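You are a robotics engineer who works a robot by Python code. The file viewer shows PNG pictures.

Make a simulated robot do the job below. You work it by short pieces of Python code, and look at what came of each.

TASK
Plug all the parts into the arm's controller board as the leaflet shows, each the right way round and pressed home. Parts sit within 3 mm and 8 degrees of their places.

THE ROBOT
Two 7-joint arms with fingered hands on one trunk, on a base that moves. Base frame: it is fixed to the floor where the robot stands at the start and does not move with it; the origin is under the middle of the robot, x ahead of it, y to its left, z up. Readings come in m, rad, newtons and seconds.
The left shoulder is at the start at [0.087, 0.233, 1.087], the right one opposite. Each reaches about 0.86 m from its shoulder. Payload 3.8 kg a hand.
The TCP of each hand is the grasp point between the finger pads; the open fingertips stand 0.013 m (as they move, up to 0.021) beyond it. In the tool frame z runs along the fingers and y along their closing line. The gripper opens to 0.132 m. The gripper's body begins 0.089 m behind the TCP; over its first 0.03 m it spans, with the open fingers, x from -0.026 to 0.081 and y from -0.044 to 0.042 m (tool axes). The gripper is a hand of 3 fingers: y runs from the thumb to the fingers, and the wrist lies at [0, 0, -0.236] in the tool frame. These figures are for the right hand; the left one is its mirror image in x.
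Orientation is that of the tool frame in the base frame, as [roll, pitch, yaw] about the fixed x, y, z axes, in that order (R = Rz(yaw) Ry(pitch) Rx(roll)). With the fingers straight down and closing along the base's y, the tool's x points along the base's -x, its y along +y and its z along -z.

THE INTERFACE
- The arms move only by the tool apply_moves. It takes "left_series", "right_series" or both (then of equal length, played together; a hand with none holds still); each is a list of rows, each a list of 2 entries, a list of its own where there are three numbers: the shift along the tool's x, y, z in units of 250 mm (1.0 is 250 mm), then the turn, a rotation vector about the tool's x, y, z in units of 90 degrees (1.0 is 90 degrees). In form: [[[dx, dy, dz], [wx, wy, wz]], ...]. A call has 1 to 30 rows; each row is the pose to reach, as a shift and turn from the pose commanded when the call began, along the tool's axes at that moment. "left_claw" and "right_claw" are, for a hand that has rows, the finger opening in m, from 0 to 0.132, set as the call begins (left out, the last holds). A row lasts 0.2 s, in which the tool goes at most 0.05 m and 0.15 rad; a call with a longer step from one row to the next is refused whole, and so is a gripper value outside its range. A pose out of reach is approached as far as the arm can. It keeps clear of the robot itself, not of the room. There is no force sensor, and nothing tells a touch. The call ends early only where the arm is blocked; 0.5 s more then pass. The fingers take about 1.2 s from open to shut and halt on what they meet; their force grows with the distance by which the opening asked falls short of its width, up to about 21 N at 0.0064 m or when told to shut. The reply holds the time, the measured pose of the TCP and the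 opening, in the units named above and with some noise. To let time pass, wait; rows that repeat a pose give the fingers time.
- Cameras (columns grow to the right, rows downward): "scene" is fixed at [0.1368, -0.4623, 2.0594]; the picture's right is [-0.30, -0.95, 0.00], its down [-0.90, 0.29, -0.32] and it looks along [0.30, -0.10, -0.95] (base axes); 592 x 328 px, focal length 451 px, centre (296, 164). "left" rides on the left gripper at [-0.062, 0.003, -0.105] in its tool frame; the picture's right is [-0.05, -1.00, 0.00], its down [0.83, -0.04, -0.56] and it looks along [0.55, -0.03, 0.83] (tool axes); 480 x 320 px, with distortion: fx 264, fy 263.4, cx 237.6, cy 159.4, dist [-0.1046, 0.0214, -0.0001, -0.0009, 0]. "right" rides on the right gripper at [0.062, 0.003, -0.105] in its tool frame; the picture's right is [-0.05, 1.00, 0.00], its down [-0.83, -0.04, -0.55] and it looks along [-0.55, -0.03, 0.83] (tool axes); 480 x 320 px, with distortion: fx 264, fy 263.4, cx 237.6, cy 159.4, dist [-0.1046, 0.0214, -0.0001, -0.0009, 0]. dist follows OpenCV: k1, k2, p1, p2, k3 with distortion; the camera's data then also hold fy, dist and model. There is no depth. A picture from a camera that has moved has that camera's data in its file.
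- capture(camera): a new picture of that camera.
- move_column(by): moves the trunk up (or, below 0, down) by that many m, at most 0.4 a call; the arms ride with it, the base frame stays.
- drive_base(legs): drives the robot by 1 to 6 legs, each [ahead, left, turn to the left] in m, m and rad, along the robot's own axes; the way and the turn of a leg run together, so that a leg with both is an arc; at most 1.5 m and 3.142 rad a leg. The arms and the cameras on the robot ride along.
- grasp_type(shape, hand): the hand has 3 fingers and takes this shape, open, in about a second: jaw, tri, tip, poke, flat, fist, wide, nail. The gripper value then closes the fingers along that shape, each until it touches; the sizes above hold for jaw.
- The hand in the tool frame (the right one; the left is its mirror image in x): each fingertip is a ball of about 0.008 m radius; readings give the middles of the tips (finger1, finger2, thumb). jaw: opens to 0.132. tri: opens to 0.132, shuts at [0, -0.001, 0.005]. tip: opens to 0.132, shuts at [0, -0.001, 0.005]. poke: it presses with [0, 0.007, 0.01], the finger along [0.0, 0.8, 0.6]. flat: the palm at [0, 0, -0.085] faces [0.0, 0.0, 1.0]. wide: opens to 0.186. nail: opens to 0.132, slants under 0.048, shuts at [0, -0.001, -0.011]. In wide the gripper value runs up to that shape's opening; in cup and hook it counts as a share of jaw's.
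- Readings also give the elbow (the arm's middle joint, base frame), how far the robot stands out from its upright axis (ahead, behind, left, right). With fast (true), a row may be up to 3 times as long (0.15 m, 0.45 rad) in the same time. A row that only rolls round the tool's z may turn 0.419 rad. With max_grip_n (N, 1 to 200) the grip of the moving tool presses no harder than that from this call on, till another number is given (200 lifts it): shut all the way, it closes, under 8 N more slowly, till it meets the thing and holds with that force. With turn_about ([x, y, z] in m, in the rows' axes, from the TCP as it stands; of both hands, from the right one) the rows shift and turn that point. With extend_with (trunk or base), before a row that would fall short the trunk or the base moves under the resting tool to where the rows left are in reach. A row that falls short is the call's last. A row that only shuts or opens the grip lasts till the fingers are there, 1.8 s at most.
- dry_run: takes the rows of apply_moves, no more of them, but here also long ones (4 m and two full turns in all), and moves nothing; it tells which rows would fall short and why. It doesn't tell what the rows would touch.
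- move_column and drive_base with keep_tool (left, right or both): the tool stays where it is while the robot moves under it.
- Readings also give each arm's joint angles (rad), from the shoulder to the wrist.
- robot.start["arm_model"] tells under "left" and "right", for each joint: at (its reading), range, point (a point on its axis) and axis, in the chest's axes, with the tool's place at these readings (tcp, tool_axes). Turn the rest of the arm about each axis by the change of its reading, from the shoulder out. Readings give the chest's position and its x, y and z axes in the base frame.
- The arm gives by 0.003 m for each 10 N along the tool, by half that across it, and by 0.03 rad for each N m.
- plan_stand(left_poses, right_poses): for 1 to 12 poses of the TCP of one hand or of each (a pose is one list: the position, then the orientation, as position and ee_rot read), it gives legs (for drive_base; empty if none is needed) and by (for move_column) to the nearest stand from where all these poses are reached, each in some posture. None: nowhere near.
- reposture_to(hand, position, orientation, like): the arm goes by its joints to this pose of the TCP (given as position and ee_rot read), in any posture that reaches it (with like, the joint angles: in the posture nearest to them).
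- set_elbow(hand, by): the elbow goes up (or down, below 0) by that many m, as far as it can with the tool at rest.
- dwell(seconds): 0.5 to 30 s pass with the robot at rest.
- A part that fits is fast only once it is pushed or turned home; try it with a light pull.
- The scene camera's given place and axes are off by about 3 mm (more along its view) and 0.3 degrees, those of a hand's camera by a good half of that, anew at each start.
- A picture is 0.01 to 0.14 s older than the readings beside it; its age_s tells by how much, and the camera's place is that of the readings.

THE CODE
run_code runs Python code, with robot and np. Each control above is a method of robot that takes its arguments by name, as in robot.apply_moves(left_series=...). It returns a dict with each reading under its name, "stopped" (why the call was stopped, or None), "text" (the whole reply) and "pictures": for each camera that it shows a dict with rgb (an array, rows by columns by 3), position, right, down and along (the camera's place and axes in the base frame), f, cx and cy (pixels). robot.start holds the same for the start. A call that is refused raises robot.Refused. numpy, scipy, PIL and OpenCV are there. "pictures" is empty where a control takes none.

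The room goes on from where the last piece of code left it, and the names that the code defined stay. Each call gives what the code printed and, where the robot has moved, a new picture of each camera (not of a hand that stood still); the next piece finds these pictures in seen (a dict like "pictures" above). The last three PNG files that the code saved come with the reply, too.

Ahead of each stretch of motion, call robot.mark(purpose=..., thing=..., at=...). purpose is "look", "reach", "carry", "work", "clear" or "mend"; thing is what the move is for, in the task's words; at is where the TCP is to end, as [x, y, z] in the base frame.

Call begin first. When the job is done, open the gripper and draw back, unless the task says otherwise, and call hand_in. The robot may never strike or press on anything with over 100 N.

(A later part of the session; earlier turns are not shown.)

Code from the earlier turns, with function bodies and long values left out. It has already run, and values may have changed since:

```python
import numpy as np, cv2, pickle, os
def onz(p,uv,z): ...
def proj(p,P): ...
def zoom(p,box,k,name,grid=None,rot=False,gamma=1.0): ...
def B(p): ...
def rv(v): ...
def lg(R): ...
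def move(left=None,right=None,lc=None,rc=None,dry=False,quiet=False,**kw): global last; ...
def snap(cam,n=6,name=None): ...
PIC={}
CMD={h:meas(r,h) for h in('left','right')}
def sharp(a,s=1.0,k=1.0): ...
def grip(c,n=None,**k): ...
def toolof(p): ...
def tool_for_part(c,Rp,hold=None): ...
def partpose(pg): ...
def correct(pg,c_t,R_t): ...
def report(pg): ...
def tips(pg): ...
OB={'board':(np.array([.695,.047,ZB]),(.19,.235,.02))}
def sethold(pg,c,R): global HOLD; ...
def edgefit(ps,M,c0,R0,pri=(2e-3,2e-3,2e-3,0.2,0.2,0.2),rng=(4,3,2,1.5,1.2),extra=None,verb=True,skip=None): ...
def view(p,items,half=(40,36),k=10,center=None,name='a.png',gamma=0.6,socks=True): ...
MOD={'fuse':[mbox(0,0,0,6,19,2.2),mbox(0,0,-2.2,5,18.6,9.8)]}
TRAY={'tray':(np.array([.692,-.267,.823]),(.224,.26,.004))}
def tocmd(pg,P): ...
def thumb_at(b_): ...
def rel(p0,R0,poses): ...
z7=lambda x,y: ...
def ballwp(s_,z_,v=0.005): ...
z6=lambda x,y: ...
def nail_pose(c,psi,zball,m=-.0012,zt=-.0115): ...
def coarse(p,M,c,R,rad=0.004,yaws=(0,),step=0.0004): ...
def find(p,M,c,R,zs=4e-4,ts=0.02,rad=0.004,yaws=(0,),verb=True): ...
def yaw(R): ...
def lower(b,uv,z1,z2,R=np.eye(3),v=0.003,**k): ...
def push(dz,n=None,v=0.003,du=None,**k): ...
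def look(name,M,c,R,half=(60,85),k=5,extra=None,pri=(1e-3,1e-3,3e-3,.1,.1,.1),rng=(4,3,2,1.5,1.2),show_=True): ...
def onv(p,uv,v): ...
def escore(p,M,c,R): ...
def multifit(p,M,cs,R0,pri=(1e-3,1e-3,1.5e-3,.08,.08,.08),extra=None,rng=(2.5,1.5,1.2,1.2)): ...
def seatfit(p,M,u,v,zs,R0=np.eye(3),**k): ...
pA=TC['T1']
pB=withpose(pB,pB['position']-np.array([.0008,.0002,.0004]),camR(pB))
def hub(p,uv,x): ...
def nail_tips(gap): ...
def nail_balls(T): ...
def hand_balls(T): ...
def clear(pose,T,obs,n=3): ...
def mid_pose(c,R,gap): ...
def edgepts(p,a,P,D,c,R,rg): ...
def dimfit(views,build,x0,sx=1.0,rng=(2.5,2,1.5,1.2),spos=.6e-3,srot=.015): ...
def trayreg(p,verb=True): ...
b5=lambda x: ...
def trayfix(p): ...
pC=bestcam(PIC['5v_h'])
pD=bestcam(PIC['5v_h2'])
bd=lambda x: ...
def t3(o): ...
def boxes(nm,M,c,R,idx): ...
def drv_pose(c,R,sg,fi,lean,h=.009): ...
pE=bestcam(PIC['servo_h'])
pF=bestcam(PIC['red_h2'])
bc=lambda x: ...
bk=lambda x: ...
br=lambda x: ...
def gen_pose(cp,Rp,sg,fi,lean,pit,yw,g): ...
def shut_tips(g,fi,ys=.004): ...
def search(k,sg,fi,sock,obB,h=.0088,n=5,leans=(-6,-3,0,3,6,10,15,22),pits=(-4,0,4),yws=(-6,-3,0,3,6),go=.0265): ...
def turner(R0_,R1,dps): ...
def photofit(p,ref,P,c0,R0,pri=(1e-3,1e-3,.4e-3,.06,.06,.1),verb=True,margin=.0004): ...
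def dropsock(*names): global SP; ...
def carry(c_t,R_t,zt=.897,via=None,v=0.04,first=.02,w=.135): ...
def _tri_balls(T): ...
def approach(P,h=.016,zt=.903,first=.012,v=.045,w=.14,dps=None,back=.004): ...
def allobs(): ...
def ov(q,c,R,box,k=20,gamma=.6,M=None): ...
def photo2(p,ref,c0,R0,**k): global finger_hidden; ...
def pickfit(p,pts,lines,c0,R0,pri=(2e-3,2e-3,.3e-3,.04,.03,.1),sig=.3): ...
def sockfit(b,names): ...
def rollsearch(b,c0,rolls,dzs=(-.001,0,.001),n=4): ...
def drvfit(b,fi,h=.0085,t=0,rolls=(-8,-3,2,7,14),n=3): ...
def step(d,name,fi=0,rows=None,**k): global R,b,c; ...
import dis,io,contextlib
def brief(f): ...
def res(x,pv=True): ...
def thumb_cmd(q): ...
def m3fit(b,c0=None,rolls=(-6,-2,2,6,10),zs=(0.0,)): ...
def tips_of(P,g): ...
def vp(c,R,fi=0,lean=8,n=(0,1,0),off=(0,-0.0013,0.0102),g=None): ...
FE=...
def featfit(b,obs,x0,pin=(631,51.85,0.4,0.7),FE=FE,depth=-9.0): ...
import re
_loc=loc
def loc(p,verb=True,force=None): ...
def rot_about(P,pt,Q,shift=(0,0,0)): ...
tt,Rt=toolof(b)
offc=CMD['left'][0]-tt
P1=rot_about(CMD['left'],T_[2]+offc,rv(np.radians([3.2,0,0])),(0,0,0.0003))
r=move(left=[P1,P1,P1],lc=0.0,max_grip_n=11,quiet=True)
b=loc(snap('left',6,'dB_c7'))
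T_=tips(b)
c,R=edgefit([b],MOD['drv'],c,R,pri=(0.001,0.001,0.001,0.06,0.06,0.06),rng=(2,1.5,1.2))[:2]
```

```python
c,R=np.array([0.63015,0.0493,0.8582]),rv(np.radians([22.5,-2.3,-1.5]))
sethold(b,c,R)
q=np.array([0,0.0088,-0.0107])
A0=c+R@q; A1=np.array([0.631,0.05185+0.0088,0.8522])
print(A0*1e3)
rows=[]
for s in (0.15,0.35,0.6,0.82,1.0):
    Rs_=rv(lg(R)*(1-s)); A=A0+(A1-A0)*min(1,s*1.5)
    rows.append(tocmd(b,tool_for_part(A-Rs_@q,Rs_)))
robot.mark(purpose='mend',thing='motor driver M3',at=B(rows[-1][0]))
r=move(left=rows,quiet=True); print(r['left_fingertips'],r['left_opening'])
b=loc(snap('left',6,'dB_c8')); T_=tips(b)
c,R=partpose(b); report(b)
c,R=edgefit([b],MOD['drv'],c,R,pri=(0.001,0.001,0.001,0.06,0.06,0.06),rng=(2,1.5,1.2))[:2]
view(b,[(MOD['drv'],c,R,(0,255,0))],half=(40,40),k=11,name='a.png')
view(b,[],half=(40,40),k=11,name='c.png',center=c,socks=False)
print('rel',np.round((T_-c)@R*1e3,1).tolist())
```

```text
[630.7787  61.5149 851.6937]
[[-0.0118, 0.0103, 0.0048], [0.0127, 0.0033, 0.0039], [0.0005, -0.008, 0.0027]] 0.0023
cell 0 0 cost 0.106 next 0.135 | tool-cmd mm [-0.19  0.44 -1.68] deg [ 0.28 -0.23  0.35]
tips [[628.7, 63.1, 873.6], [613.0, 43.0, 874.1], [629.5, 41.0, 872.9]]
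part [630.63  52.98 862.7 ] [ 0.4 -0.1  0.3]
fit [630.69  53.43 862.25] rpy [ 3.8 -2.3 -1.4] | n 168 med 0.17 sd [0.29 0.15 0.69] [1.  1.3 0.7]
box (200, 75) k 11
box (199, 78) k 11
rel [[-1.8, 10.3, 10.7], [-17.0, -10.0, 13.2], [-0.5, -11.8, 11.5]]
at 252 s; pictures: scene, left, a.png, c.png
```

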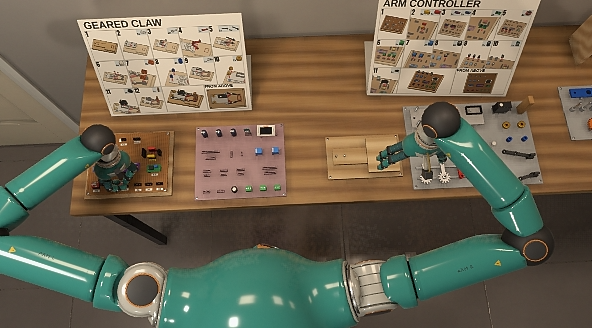

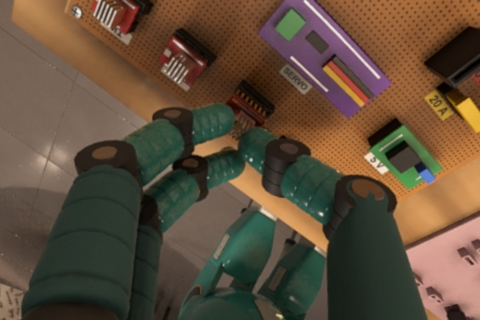

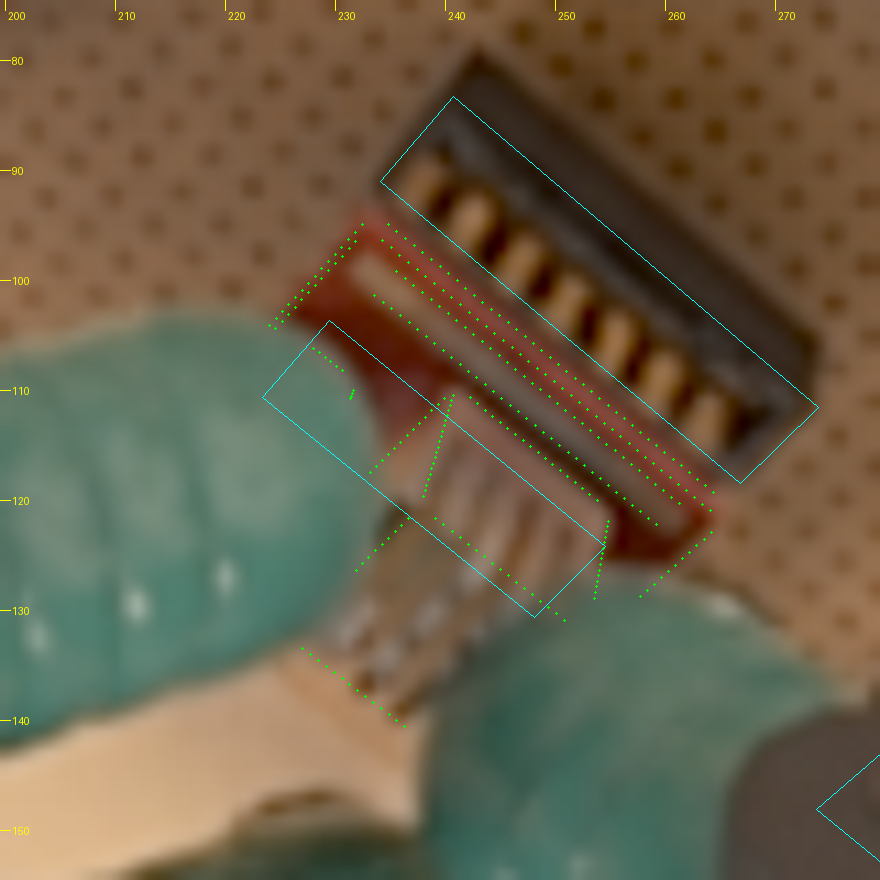

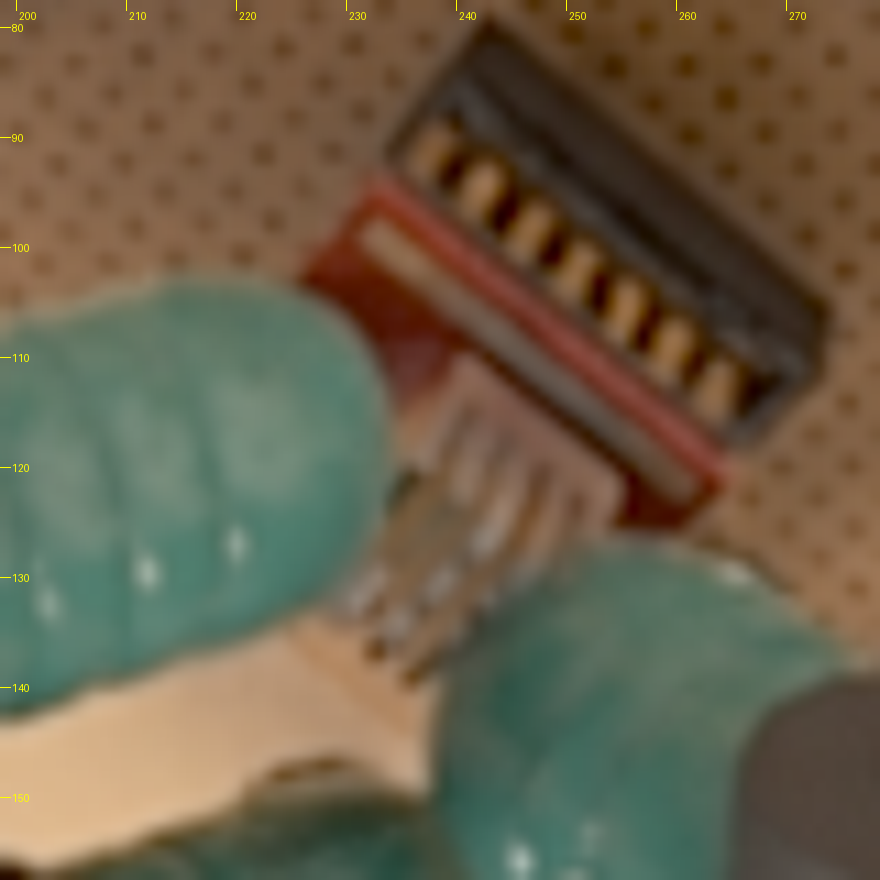

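```python
print(b['position'])
sockfit(b,['M3'])
im=zoom(b,(228,78,280,128),18,'a.png',grid=5,gamma=0.6)
q=sharp(b['rgb']) if False else None
for z in (0.850,0.851,0.852):
    print(z,[np.round(np.array(onz(b,uv,z)).ravel()[:2]*1e3,2).tolist() for uv in [(239.3,88.8),(243.3,92.3),(252.3,99.6),(265,110.7)]])
for q in [(6.35,7.62,-10.7),(6.35,-7.62,-10.7),(0,0,-10.7)]: 
    X=c+R@np.array(q)/1e3; print(np.round(X*1e3,1),proj(b,X[None]))
```

```text
[0.6884 0.0743 0.9774]
['M3'] [-0.38  0.04 -0.  ]
0.85 [[637.78, 61.87], [637.72, 59.17], [637.84, 53.22], [637.7, 44.33]]
0.851 [[638.18, 61.97], [638.12, 59.29], [638.24, 53.39], [638.1, 44.56]]
0.852 [[638.57, 62.07], [638.52, 59.41], [638.64, 53.55], [638.49, 44.8]]
[637.6  61.6 852.3] [[238.8212  90.9957]]
[637.3  46.4 851.3] [[261.3423 109.7964]]
[631.1  54.1 851.6] [[242.3433 108.516 ]]
at 252 s; pictures: a.png
```

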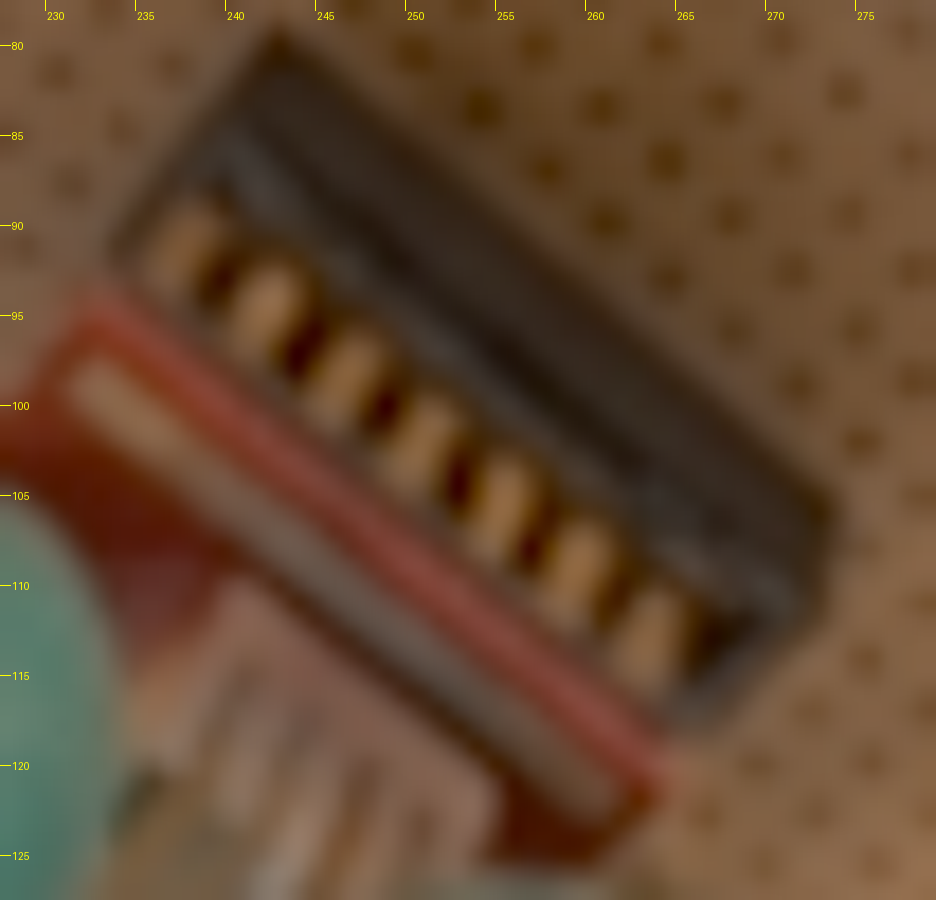

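```python
FE.update({'p+':(6.85,8.7,-10.7),'p-':(6.85,-8.7,-10.7),'p0':(6.85,0,-10.7),'c++':(7.65,10.2,-0.3),'c+-':(7.65,-10.2,-0.3)})
c,R=featfit(b,{'p+':(239.2,88.9),'p-':(265.1,110.8),'p0':(252.2,99.8),'l+':(232.3,98.7),'l-':(259.7,122),'c++':(232,93.8),'c+-':(264.8,121.5)},[630.7,53,862.5,0,0,0],pin=(631,53,2,2))
print([np.round(np.array(onz(b,uv,0.8628)).ravel()[:2]*1e3,2).tolist() for uv in [(232.3,98.7),(259.7,122)]])
view(b,[(MOD['drv'],c,R,(0,255,0))],half=(40,40),k=11,name='a.png')
print('rel',np.round((T_-c)@R*1e3,1).tolist())
```

```text
[630.83  53.87 862.43] [-2.5 -5.   0.7] res [-0.5 -0.5 -0.1  0.6  0.   0.5  0.9 -0.2  0.7 -0.9 -0.5  0.2 -0.5  0.3  0.3  0.2 -1.8  0.3] sd [0.44 0.2  1.02] [0.8 0.9 0.7]
[[636.85, 62.55], [636.6, 45.23]]
box (200, 74) k 11
rel [[-1.0, 8.8, 11.7], [-16.9, -11.2, 12.7], [-0.6, -13.3, 10.0]]
at 252 s; pictures: a.png
```

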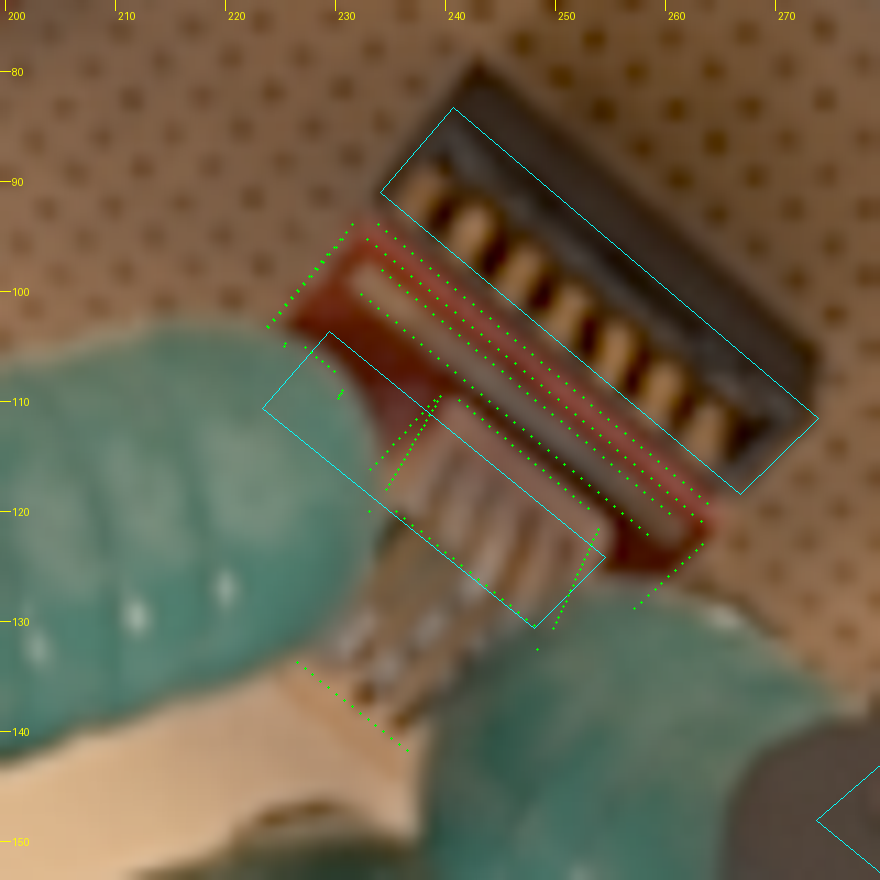

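```python
c,R=np.array([0.6308,0.0536,0.8624]),rv(np.radians([-0.8,-3.8,0]))
sethold(b,c,R)
t1=correct(b,np.array([0.63105,0.0517,0.8620]),np.eye(3))
robot.mark(purpose='carry',thing='motor driver M3',at=B(t1[0]-np.array([0,0,0.0085])))
r=move(left=[t1],quiet=True); print(r['left_fingertips'],r['left_opening'])
b=loc(snap('left',6,'dB_c9')); T_=tips(b)
c,R=partpose(b); report(b)
view(b,[(MOD['drv'],c,R,(0,255,0))],half=(40,40),k=11,name='c.png')
im=zoom(b,(228,78,280,128),18,'a.png',grid=5,gamma=0.6)
for k in ('p+','p0','p-','l+','l-'):
    X=c+R@np.array(FE[k])/1e3; print(k,np.round(X*1e3,1),proj(b,X[None]))
```

```text
[[-0.0118, 0.0103, 0.0048], [0.0121, 0.0042, 0.0043], [0.0005, -0.008, 0.0027]] 0.0022
cell 0 0 cost 0.090 next 0.114 | tool-cmd mm [ 0.31  0.33 -2.23] deg [0.07 0.06 0.13]
tips [[630.2, 60.9, 872.8], [614.4, 42.0, 874.0], [630.9, 38.8, 871.8]]
part [631.5   51.51 861.4 ] [-0.2  0.3 -0.2]
box (200, 74) k 11
p+ [638.3  60.1 850.6] [[238.8656  89.0481]]
p0 [638.3  51.4 850.7] [[252.029  100.2527]]
p- [638.3  42.7 850.7] [[264.8112 111.1954]]
l+ [637.9  60.  861.6] [[233.2981  99.0692]]
l- [637.8  43.  861.7] [[260.5014 121.8788]]
at 253 s; pictures: scene, left, c.png, a.png
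```

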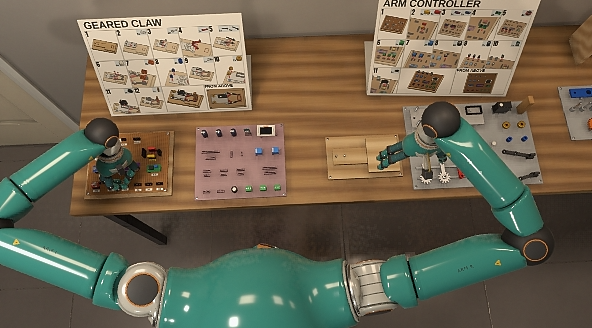

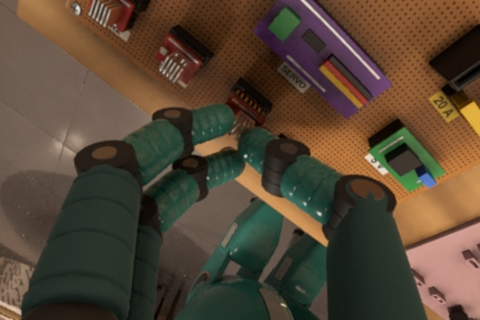

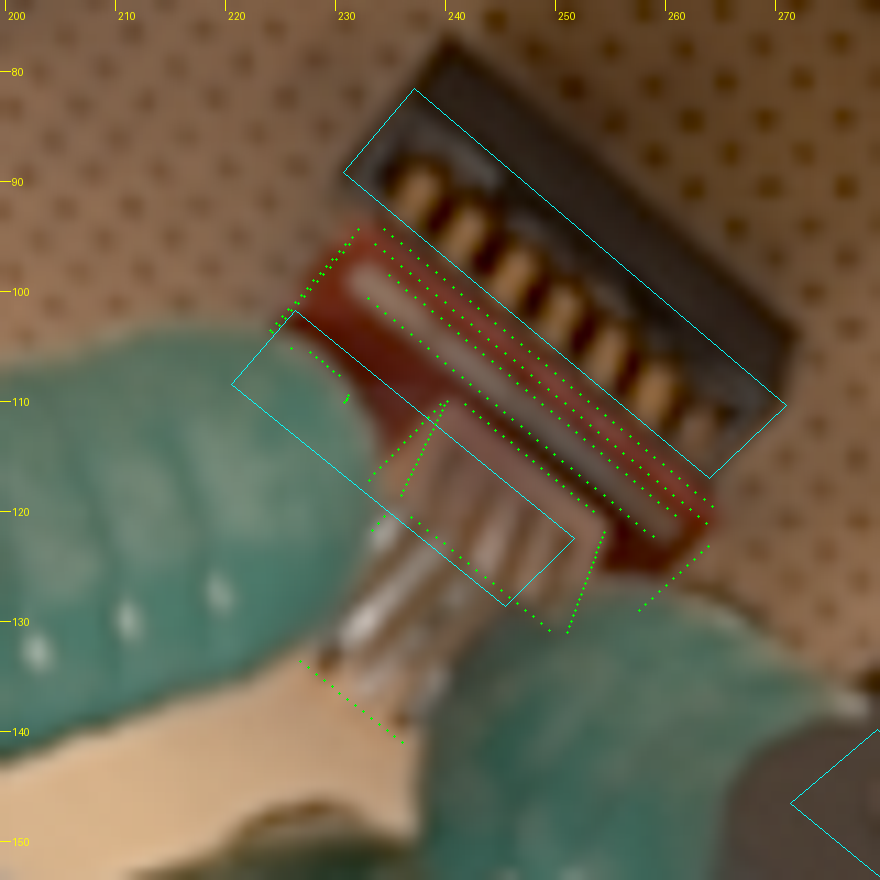

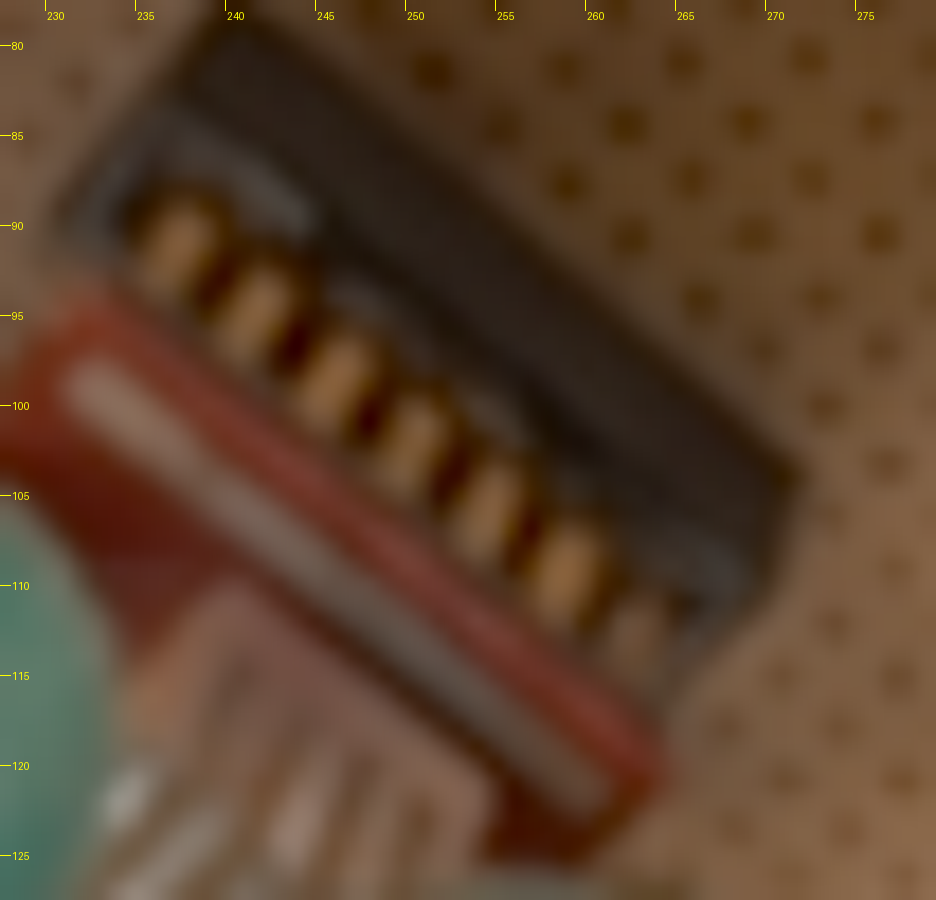

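```python
p0,R0_=CMD['left']
rows=[(p0+np.array(d)/1e3,R0_) for d in [(-0.3,0.4,-0.3),(-0.3,0.4,-1.5),(-0.35,0.35,-3),(-0.4,0.3,-4.5)]]
r=move(left=rows,lc=0.0,max_grip_n=13,quiet=True); print(r['left_fingertips'],r['left_opening'])
b=loc(snap('left',6,'dB_c10')); T_=tips(b)
c,R=partpose(b); report(b)
c,R=edgefit([b],MOD['drv'],c,R,pri=(0.001,0.001,0.001,0.06,0.06,0.06),rng=(2,1.5,1.2))[:2]
view(b,[(MOD['drv'],c,R,(0,255,0))],half=(40,40),k=11,name='c.png')
im=zoom(b,(228,78,280,128),18,'a.png',grid=5,gamma=0.6)
```

```text
[[-0.0118, 0.0103, 0.0048], [0.0115, 0.0022, 0.0024], [0.0005, -0.008, 0.0027]] 0.0013
cell 0 0 cost 0.075 next 0.098 | tool-cmd mm [ 0.06  0.58 -0.03] deg [ 0.19 -0.17  0.17]
tips [[629.6, 61.5, 870.5], [615.8, 41.0, 873.0], [630.3, 39.3, 869.5]]
part [630.91  52.09 859.13] [-0.1  0.1 -0.2]
fit [630.52  52.29 859.19] rpy [-1.7 -0.5  0.7] | n 157 med 0.11 sd [0.37 0.14 0.72] [1.6 1.2 1. ]
box (200, 75) k 11
at 254 s; pictures: scene, c.png, a.png
```

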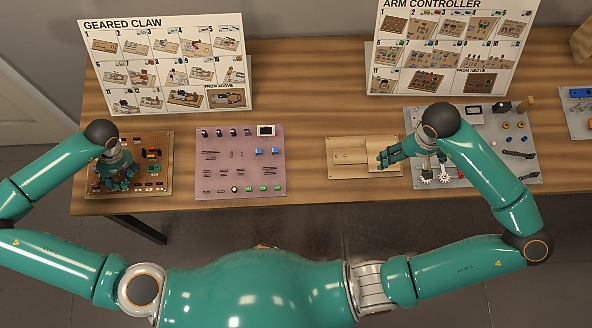

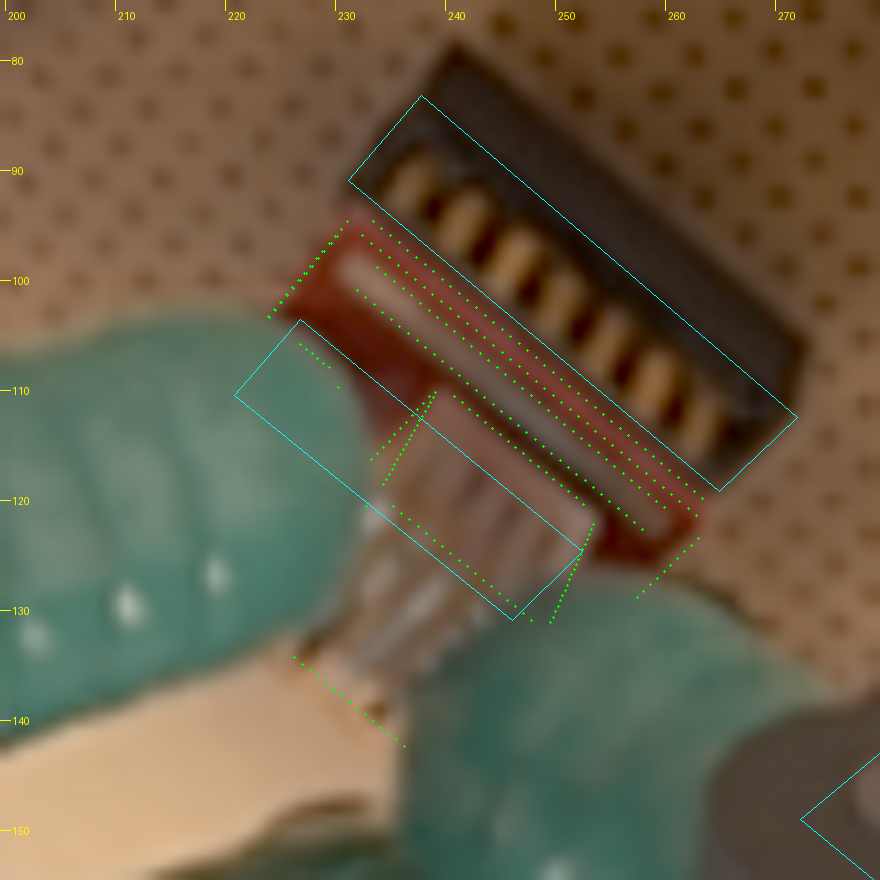

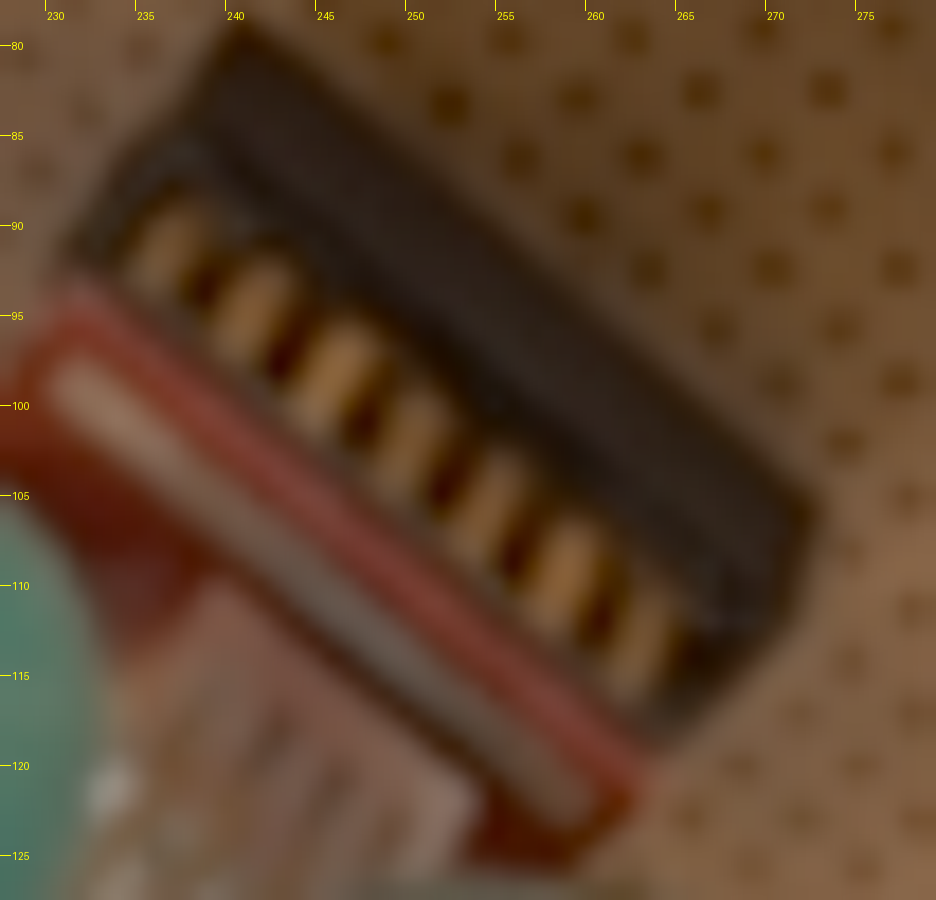

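```python
p0,R0_=CMD['left']
robot.mark(purpose='work',thing='motor driver M3',at=B(p0-np.array([0,0,0.005])))
rows=[(p0+np.array(d)/1e3,R0_) for d in [(0.1,-0.7,-0.7),(0.1,-0.9,-2.5),(0.1,-1.0,-4.5),(0.1,-1.1,-6)]]
r=move(left=rows,quiet=True); print(r['left_fingertips'],r['left_opening'])
b=loc(snap('left',6,'dB_c11')); T_=tips(b)
c,R=partpose(b); report(b)
c,R=edgefit([b],MOD['drv'],c,R,pri=(0.001,0.001,0.001,0.06,0.06,0.06),rng=(2,1.5,1.2))[:2]
view(b,[(MOD['drv'],c,R,(0,255,0))],half=(40,40),k=11,name='c.png')
im=zoom(b,(226,78,278,128),18,'a.png',grid=5,gamma=0.6)
```

```text
[[-0.0118, 0.0104, 0.0049], [0.0112, 0.0005, 0.0026], [0.0001, -0.0063, 0.003]] 0.0008
cell 0 0 cost 0.073 next 0.095 | tool-cmd mm [0.35 0.84 3.22] deg [ 0.38 -0.22  0.23]
tips [[629.9, 60.7, 867.8], [617.3, 39.0, 869.6], [630.0, 40.2, 866.8]]
part [631.3   51.31 856.4 ] [ 0.1  0.  -0.1]
fit [630.96  52.18 855.95] rpy [ 1.3  1.7 -1.5] | n 158 med 0.26 sd [0.34 0.13 0.66] [1.5 1.3 0.9]
box (199, 73) k 11
at 255 s; pictures: scene, c.png, a.png
```

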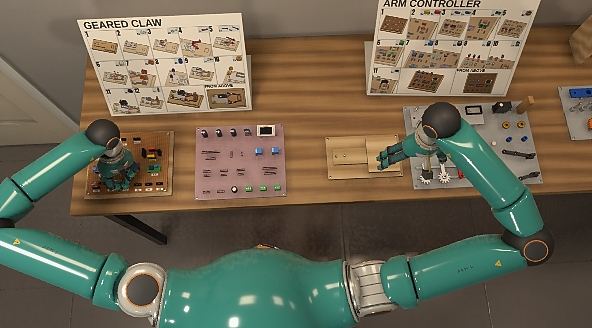

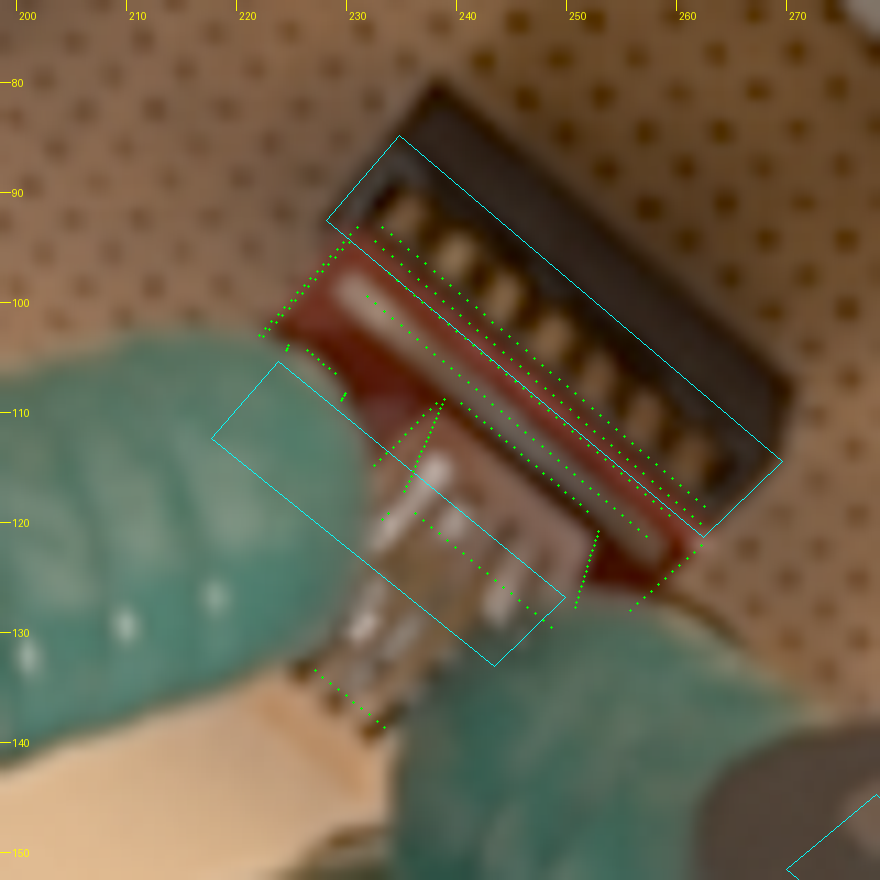

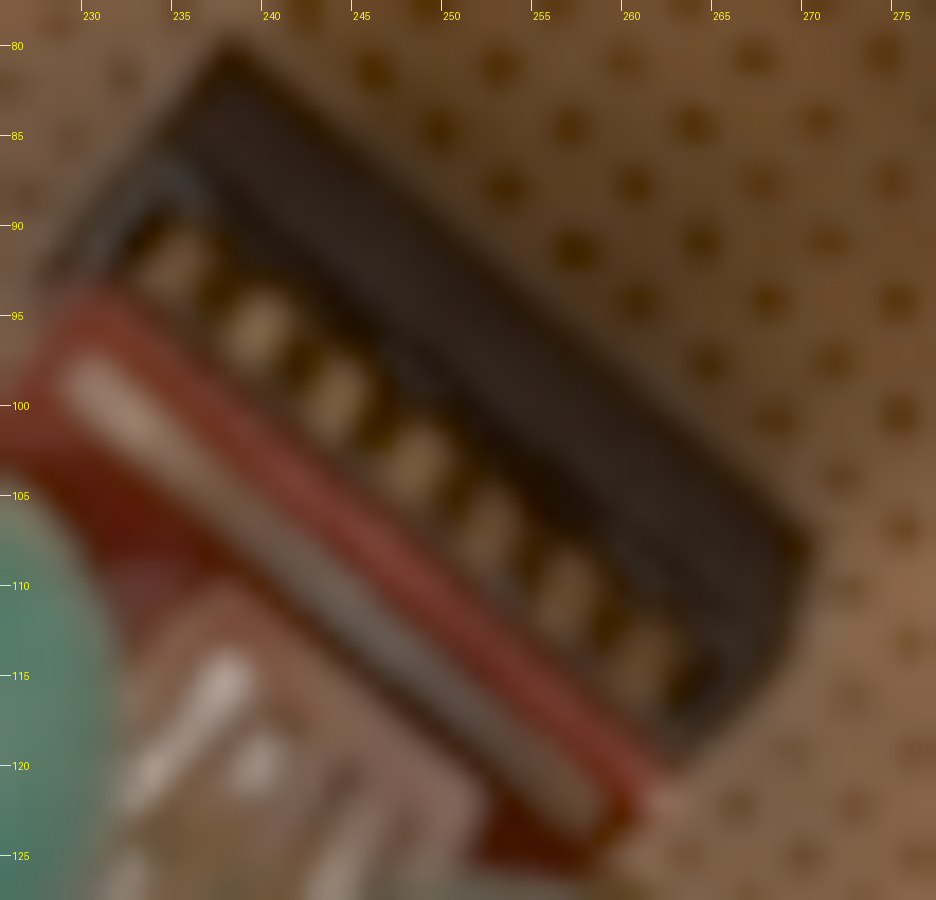

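```python
p0,R0_=CMD['left']
rows=[(p0+np.array(d)/1e3,R0_) for d in [(0.1,-0.1,-2),(0.2,-0.25,-4),(0.3,-0.4,-6.5)]]
r=move(left=rows,quiet=True); print(r['left_fingertips'],r['left_opening'])
b=loc(snap('left',6,'dB_c12')); T_=tips(b)
c,R=partpose(b); report(b)
view(b,[(MOD['drv'],np.array([0.631,0.05185,0.8534]),np.eye(3),(0,255,0))],half=(40,40),k=11,name='c.png')
im=zoom(b,(224,80,276,130),18,'a.png',grid=5,gamma=0.6)
for z in (0.8534,0.8544,0.8554):
    print(z,[np.round(proj(b,(np.array([0.631,0.05185,z])+np.array(FE[k])/1e3)[None])[0],1).tolist() for k in ('l+','l-')])
```

```text
[[-0.0118, 0.0104, 0.0049], [0.0112, 0.0005, 0.0026], [0.0001, -0.0063, 0.003]] 0.0011
cell 0 0 cost 0.065 next 0.079 | tool-cmd mm [0.2  0.6  5.32] deg [ 0.56 -0.28  0.26]
tips [[630.0, 60.1, 863.4], [617.5, 38.4, 865.2], [630.1, 39.5, 862.4]]
part [631.46  50.72 852.03] [ 0.3 -0.  -0.1]
box (198, 75) k 11
0.8534 [[230.1, 99.3], [257.6, 122.4]]
0.8544 [[229.6, 100.2], [257.3, 123.4]]
0.8554 [[229.0, 101.1], [256.9, 124.4]]
at 256 s; pictures: scene, left, c.png, a.png
```

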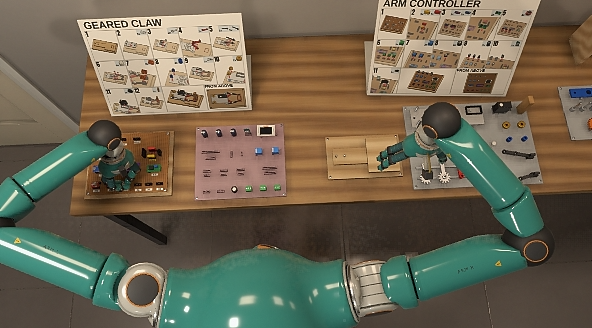

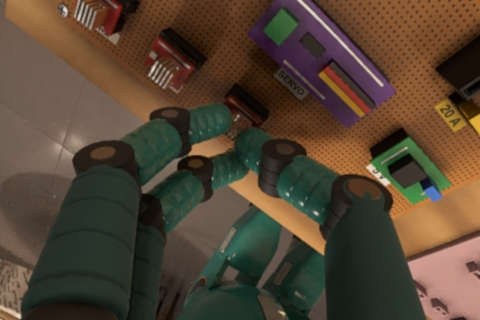

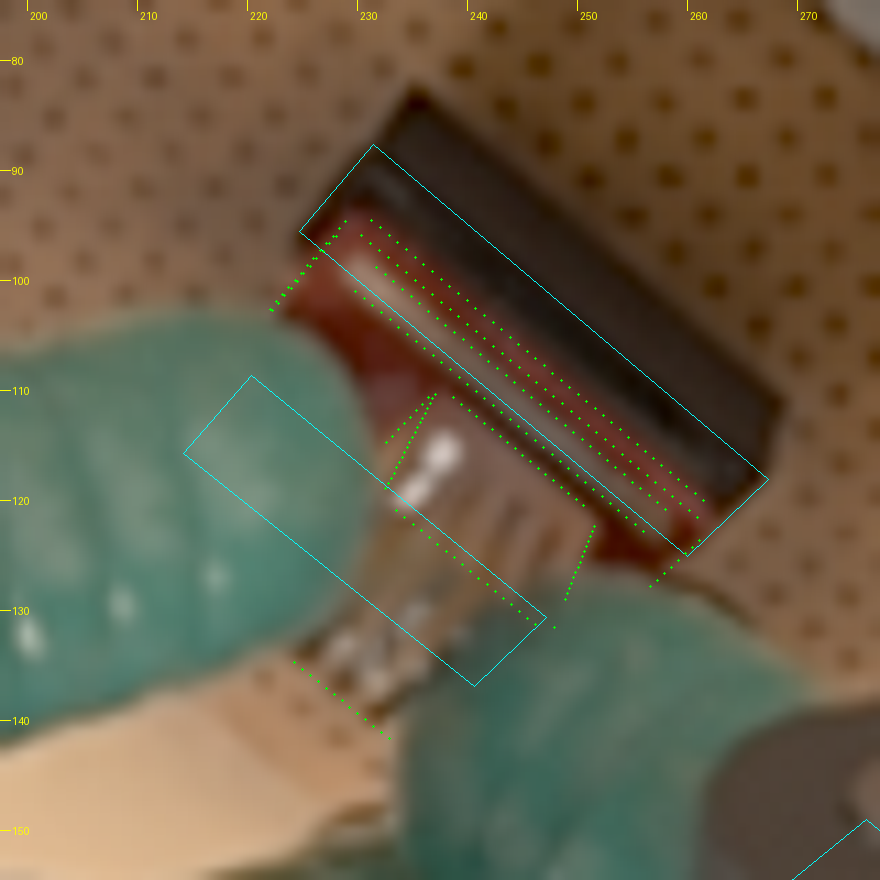

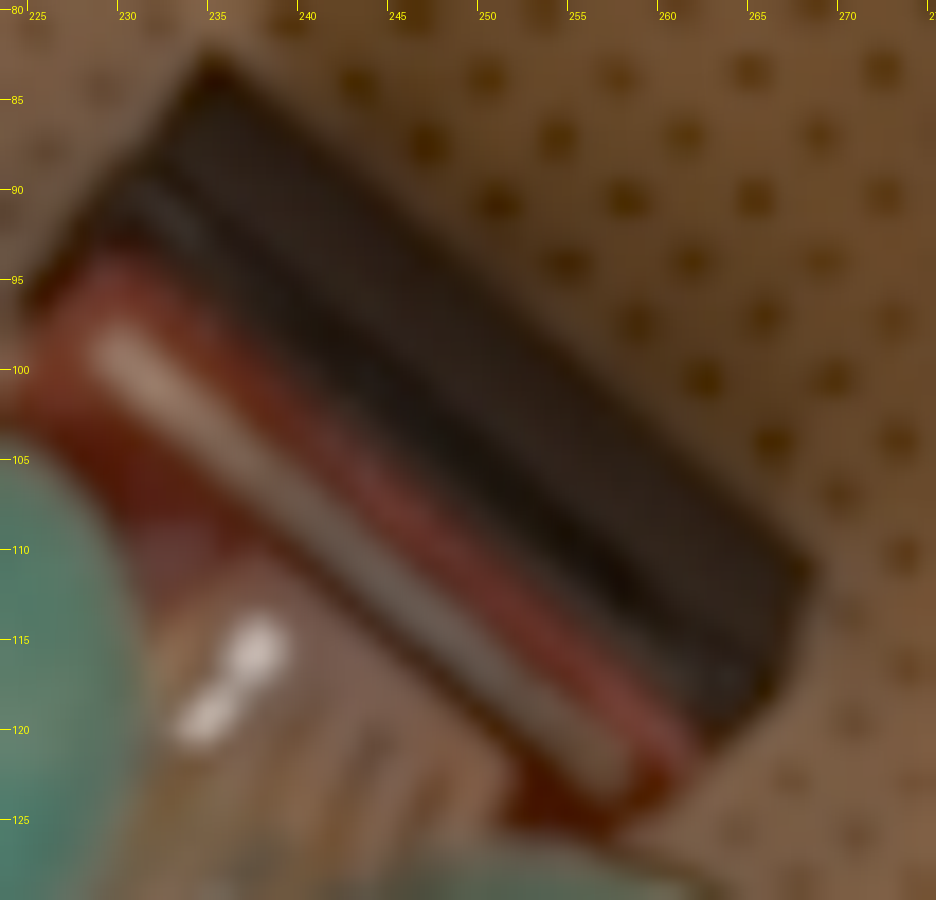

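```python
p0,R0_=CMD['left']
rows=[(p0+np.array(d)/1e3,R0_) for d in [(0,0.3,3.5),(-0.1,0.6,7),(-0.2,0.9,9.8)]]
r=move(left=rows,quiet=True); print(r['left_fingertips'],r['left_opening'])
b=loc(snap('left',6,'dB_c13')); T_=tips(b)
view(b,[(MOD['drv'],np.array([0.631,0.05185,0.8534]),np.eye(3),(0,255,0))],half=(40,40),k=11,name='c.png')
for z in (0.8534,0.8544,0.8554):
    print(z,[np.round(proj(b,(np.array([0.631,0.05185,z])+np.array(FE[k])/1e3)[None])[0],1).tolist() for k in ('l+','l-')])
im=zoom(b,(224,78,276,128),18,'a.png',grid=5,gamma=0.6)
```

```text
[[-0.0117, 0.0104, 0.0044], [0.0123, 0.0019, 0.0028], [0.0003, -0.0075, 0.0034]] 0.0
cell 0 0 cost 0.070 next 0.085 | tool-cmd mm [-0.26  0.73 -3.08] deg [0.13 0.02 0.17]
tips [[629.4, 61.0, 865.2], [615.1, 39.9, 866.9], [629.9, 39.5, 863.2]]
box (200, 74) k 11
0.8534 [[233.2, 98.5], [260.5, 121.2]]
0.8544 [[232.7, 99.4], [260.2, 122.3]]
0.8554 [[232.1, 100.3], [259.8, 123.3]]
at 257 s; pictures: scene, c.png, a.png
```

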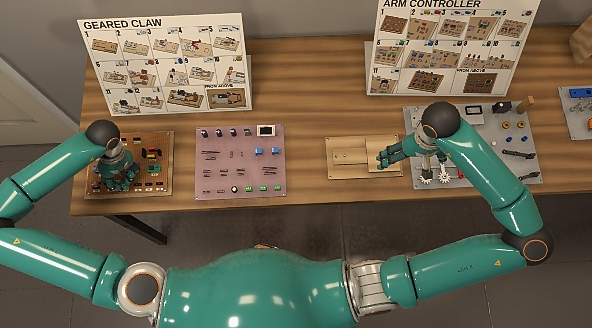

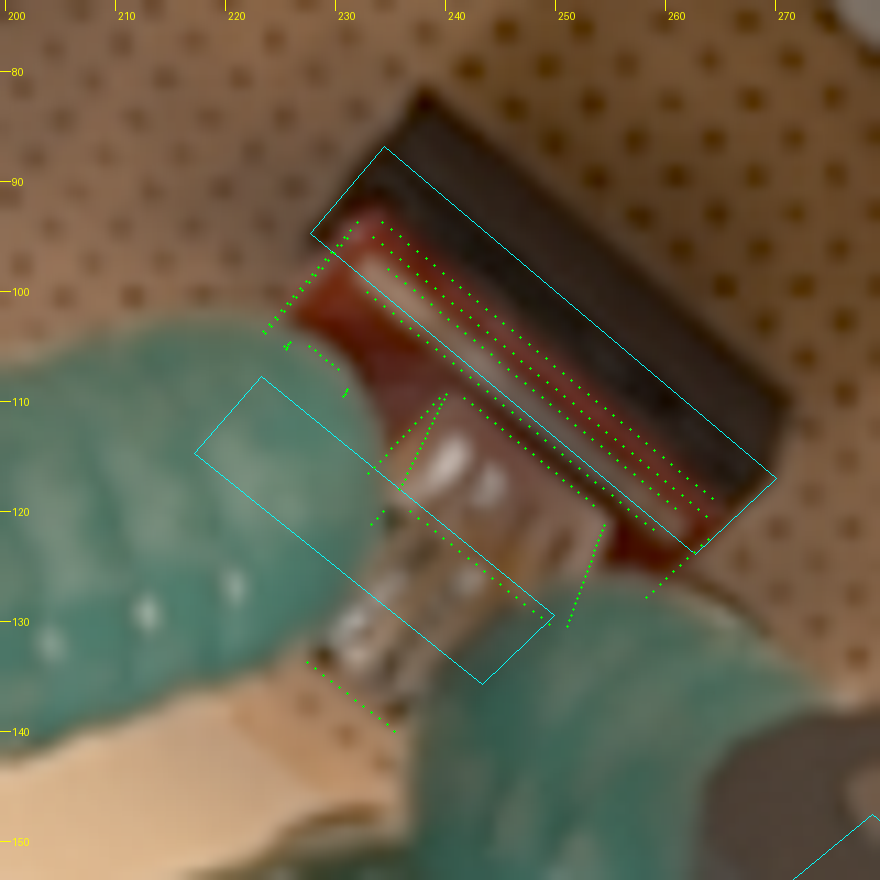

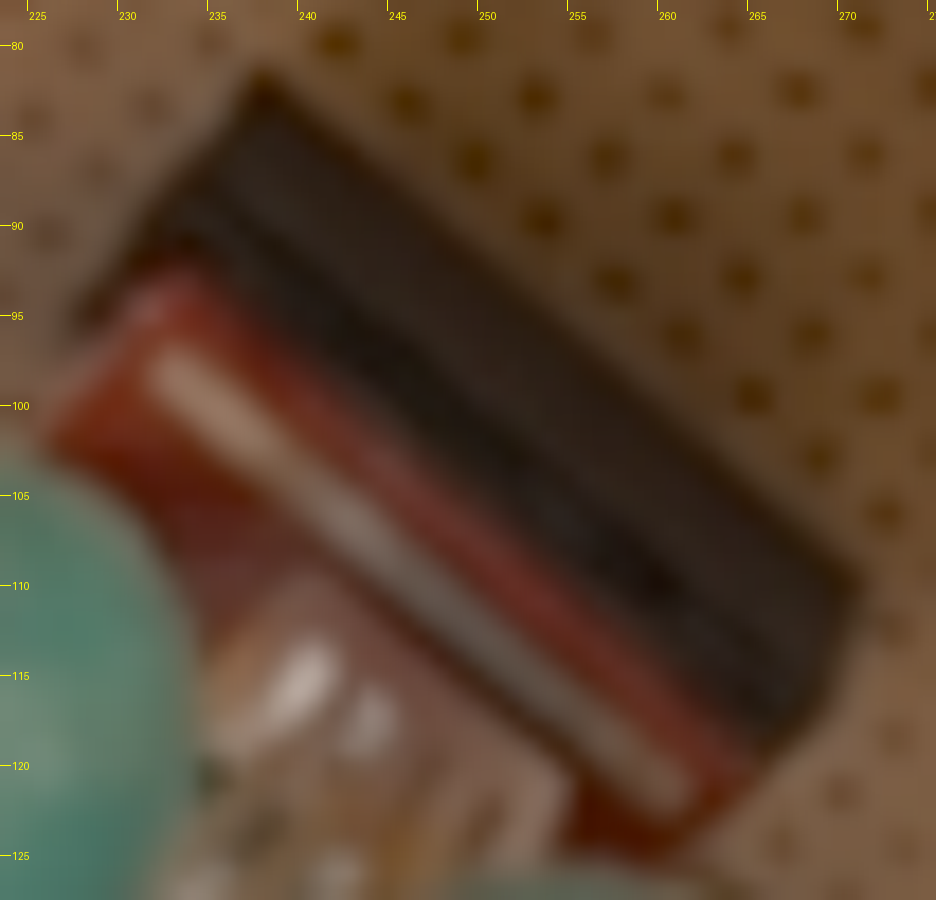

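```python
OB.update(boxes('m3',MOD['drv'],np.array([0.631,0.05185,0.8534]),np.eye(3),[0,1]))
ims=[]
for nm,p in [('pA',pA),('pB',pB),('pC',pC),('pD',pD),('pE',pE),('pF',pF)]:
    for v in (-0.2923,-0.3323,-0.3723):
        X=np.array([[0.6017,v,0.840]]); uv=proj(p,X)[0]; d=np.linalg.norm(X[0]-p['position'])
        print(nm,v,np.round(uv),round(d,3),np.round(p['position'],3))
print([k for k in PIC])
```

```text
pA -0.2923 [130. 194.] 0.229 [ 0.689 -0.222  1.04 ]
pA -0.3323 [134. 239.] 0.244 [ 0.689 -0.222  1.04 ]
pA -0.3723 [139. 279.] 0.265 [ 0.689 -0.222  1.04 ]
pB -0.2923 [116. 240.] 0.187 [ 0.652 -0.147  0.947]
pB -0.3323 [121. 275.] 0.22 [ 0.652 -0.147  0.947]
pB -0.3723 [125. 302.] 0.254 [ 0.652 -0.147  0.947]
pC -0.2923 [474.  82.] 0.169 [ 0.713 -0.32   0.964]
pC -0.3323 [523. -12.] 0.167 [ 0.713 -0.32   0.964]
pC -0.3723 [ 666. -213.] 0.175 [ 0.713 -0.32   0.964]
pD -0.2923 [492.  95.] 0.158 [ 0.712 -0.321  0.949]
pD -0.3323 [554. -10.] 0.156 [ 0.712 -0.321  0.949]
pD -0.3723 [ 814. -306.] 0.164 [ 0.712 -0.321  0.949]
pE -0.2923 [399.  50.] 0.151 [ 0.584 -0.371  0.968]
pE -0.3323 [319.  42.] 0.135 [ 0.584 -0.371  0.968]
pE -0.3723 [232.  35.] 0.129 [ 0.584 -0.371  0.968]
pF -0.2923 [142. 192.] 0.223 [ 0.568 -0.106  0.957]
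pF -0.3323 [122. 208.] 0.257 [ 0.568 -0.106  0.957]
pF -0.3723 [107. 220.] 0.293 [ 0.568 -0.106  0.957]
['S0', 'R0', 'L1', 'R1', 'A1', 'A2', 'T1', 'A3', 'B1', 'B2', 'red_h', 'yel_o', 'yel_g', 'yel_b', 'yel_b2', 'yel_b3', 'yel_b4', 'yel_b5', 'yel_b6', 'yel_b7', 'yel_b8', 'yel_b9', 'yel_b10', 'yel_b11', 'yel_b12', 'yel_b13', 'yel_b14', 'yel_b15', 'yel_b16', 'yel_b17', 'yel_b18', 'red_h2', 'red_g', 'red_b', 'red_b2', 'red_b3', 'red_b4', 'red_b5', 'servo_h', 'servo_g', 'servo_g2', 'servo_g3', 'servo_u', 'servo_u2', 'servo_u3', 'servo_u4', 'servo_u5', 'servo_h2', 'servo_b', 'servo_b2', 'servo_b3', 'sv_now', 'sv_p2', 'sv_p3', 'sv_pull', 'sv_free', 'sv_top', 'cpu_h', 'cpu_g', 'cpu_g2', 'cpu_g3', 'cpu_g4', 'cpu_b', 'cpu_b2', 'cpu_b3', 'cpu_b4', 'cpu_b5', 'cpu_pull', 'cpu_out', '5v_h', '5v_h2', '5v_g', '5v_g1', '5v_g2', '5v_g3', '5v_b', '5v_b2', '5v_b3', '5v_b4', '5v_pull', '5v_out', 'dA_h', 'dA_h2', 'dA_g', 'dA_g2', 'dA_b', 'dA_b2', 'dA_b3', 'dA_b4', 'dA_b5', 'dA_b6', 'dA_b7', 'dA_b8', 'dA_b9', 'dA_b10', 'dA_b11', 'dA_out', 'dA_r1', 'dA_r2', 'dA_r3', 'dC_h', 'dC_h2', 'dC_h3', 'dC_g', 'dC_g2', 'dC_b', 'dC_b2', 'dC_b3', 'dC_b4', 'dC_b5', 'dC_b6', 'dC_b7', 'dC_out', 'dB_h', 'dB_h2', 'dB_g', 'dB_b', 'dB_b2', 'dB_b3', 'dB_b4', 'dB_b5', 'dB_b6', 'dB_b7', 'dB_b8', 'dB_b9', 'dB_b10', 'dB_c0', 'dB_c1', 'dB_c2', 'dB_c3', 'dB_c4', 'dB_c5', 'dB_c6', 'dB_c7', 'dB_c8', 'dB_c9', 'dB_c10', 'dB_c11', 'dB_c12', 'dB_c13']
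at 257 s; pictures: none, as the robot has not moved
```

```python
zoom(pE,(190,0,480,100),5,'a.png',grid=10,gamma=0.7)
zoom(pA,(95,120,185,310),6,'b.png',grid=10,gamma=0.7)
zoom(pB,(75,170,165,320),8,'c.png',grid=10,gamma=0.7)
for k in ['X1','hX1','buzz']: print(k,TRAY[k])
```

```text
X1 (array([ 0.6017, -0.2923,  0.8453]), array([0.0135, 0.0155, 0.014 ]), array([[1., 0., 0.],
       [0., 1., 0.],
       [0., 0., 1.]]))
hX1 (array([ 0.6017, -0.2923,  0.8313]), array([0.0065, 0.0185, 0.0083]), array([[1., 0., 0.],
       [0., 1., 0.],
       [0., 0., 1.]]))
buzz (array([ 0.6021, -0.2523,  0.8438]), array([0.016, 0.016, 0.02 ]), array([[1., 0., 0.],
       [0., 1., 0.],
       [0., 0., 1.]]))
at 257 s; pictures: a.png, b.png, c.png
```

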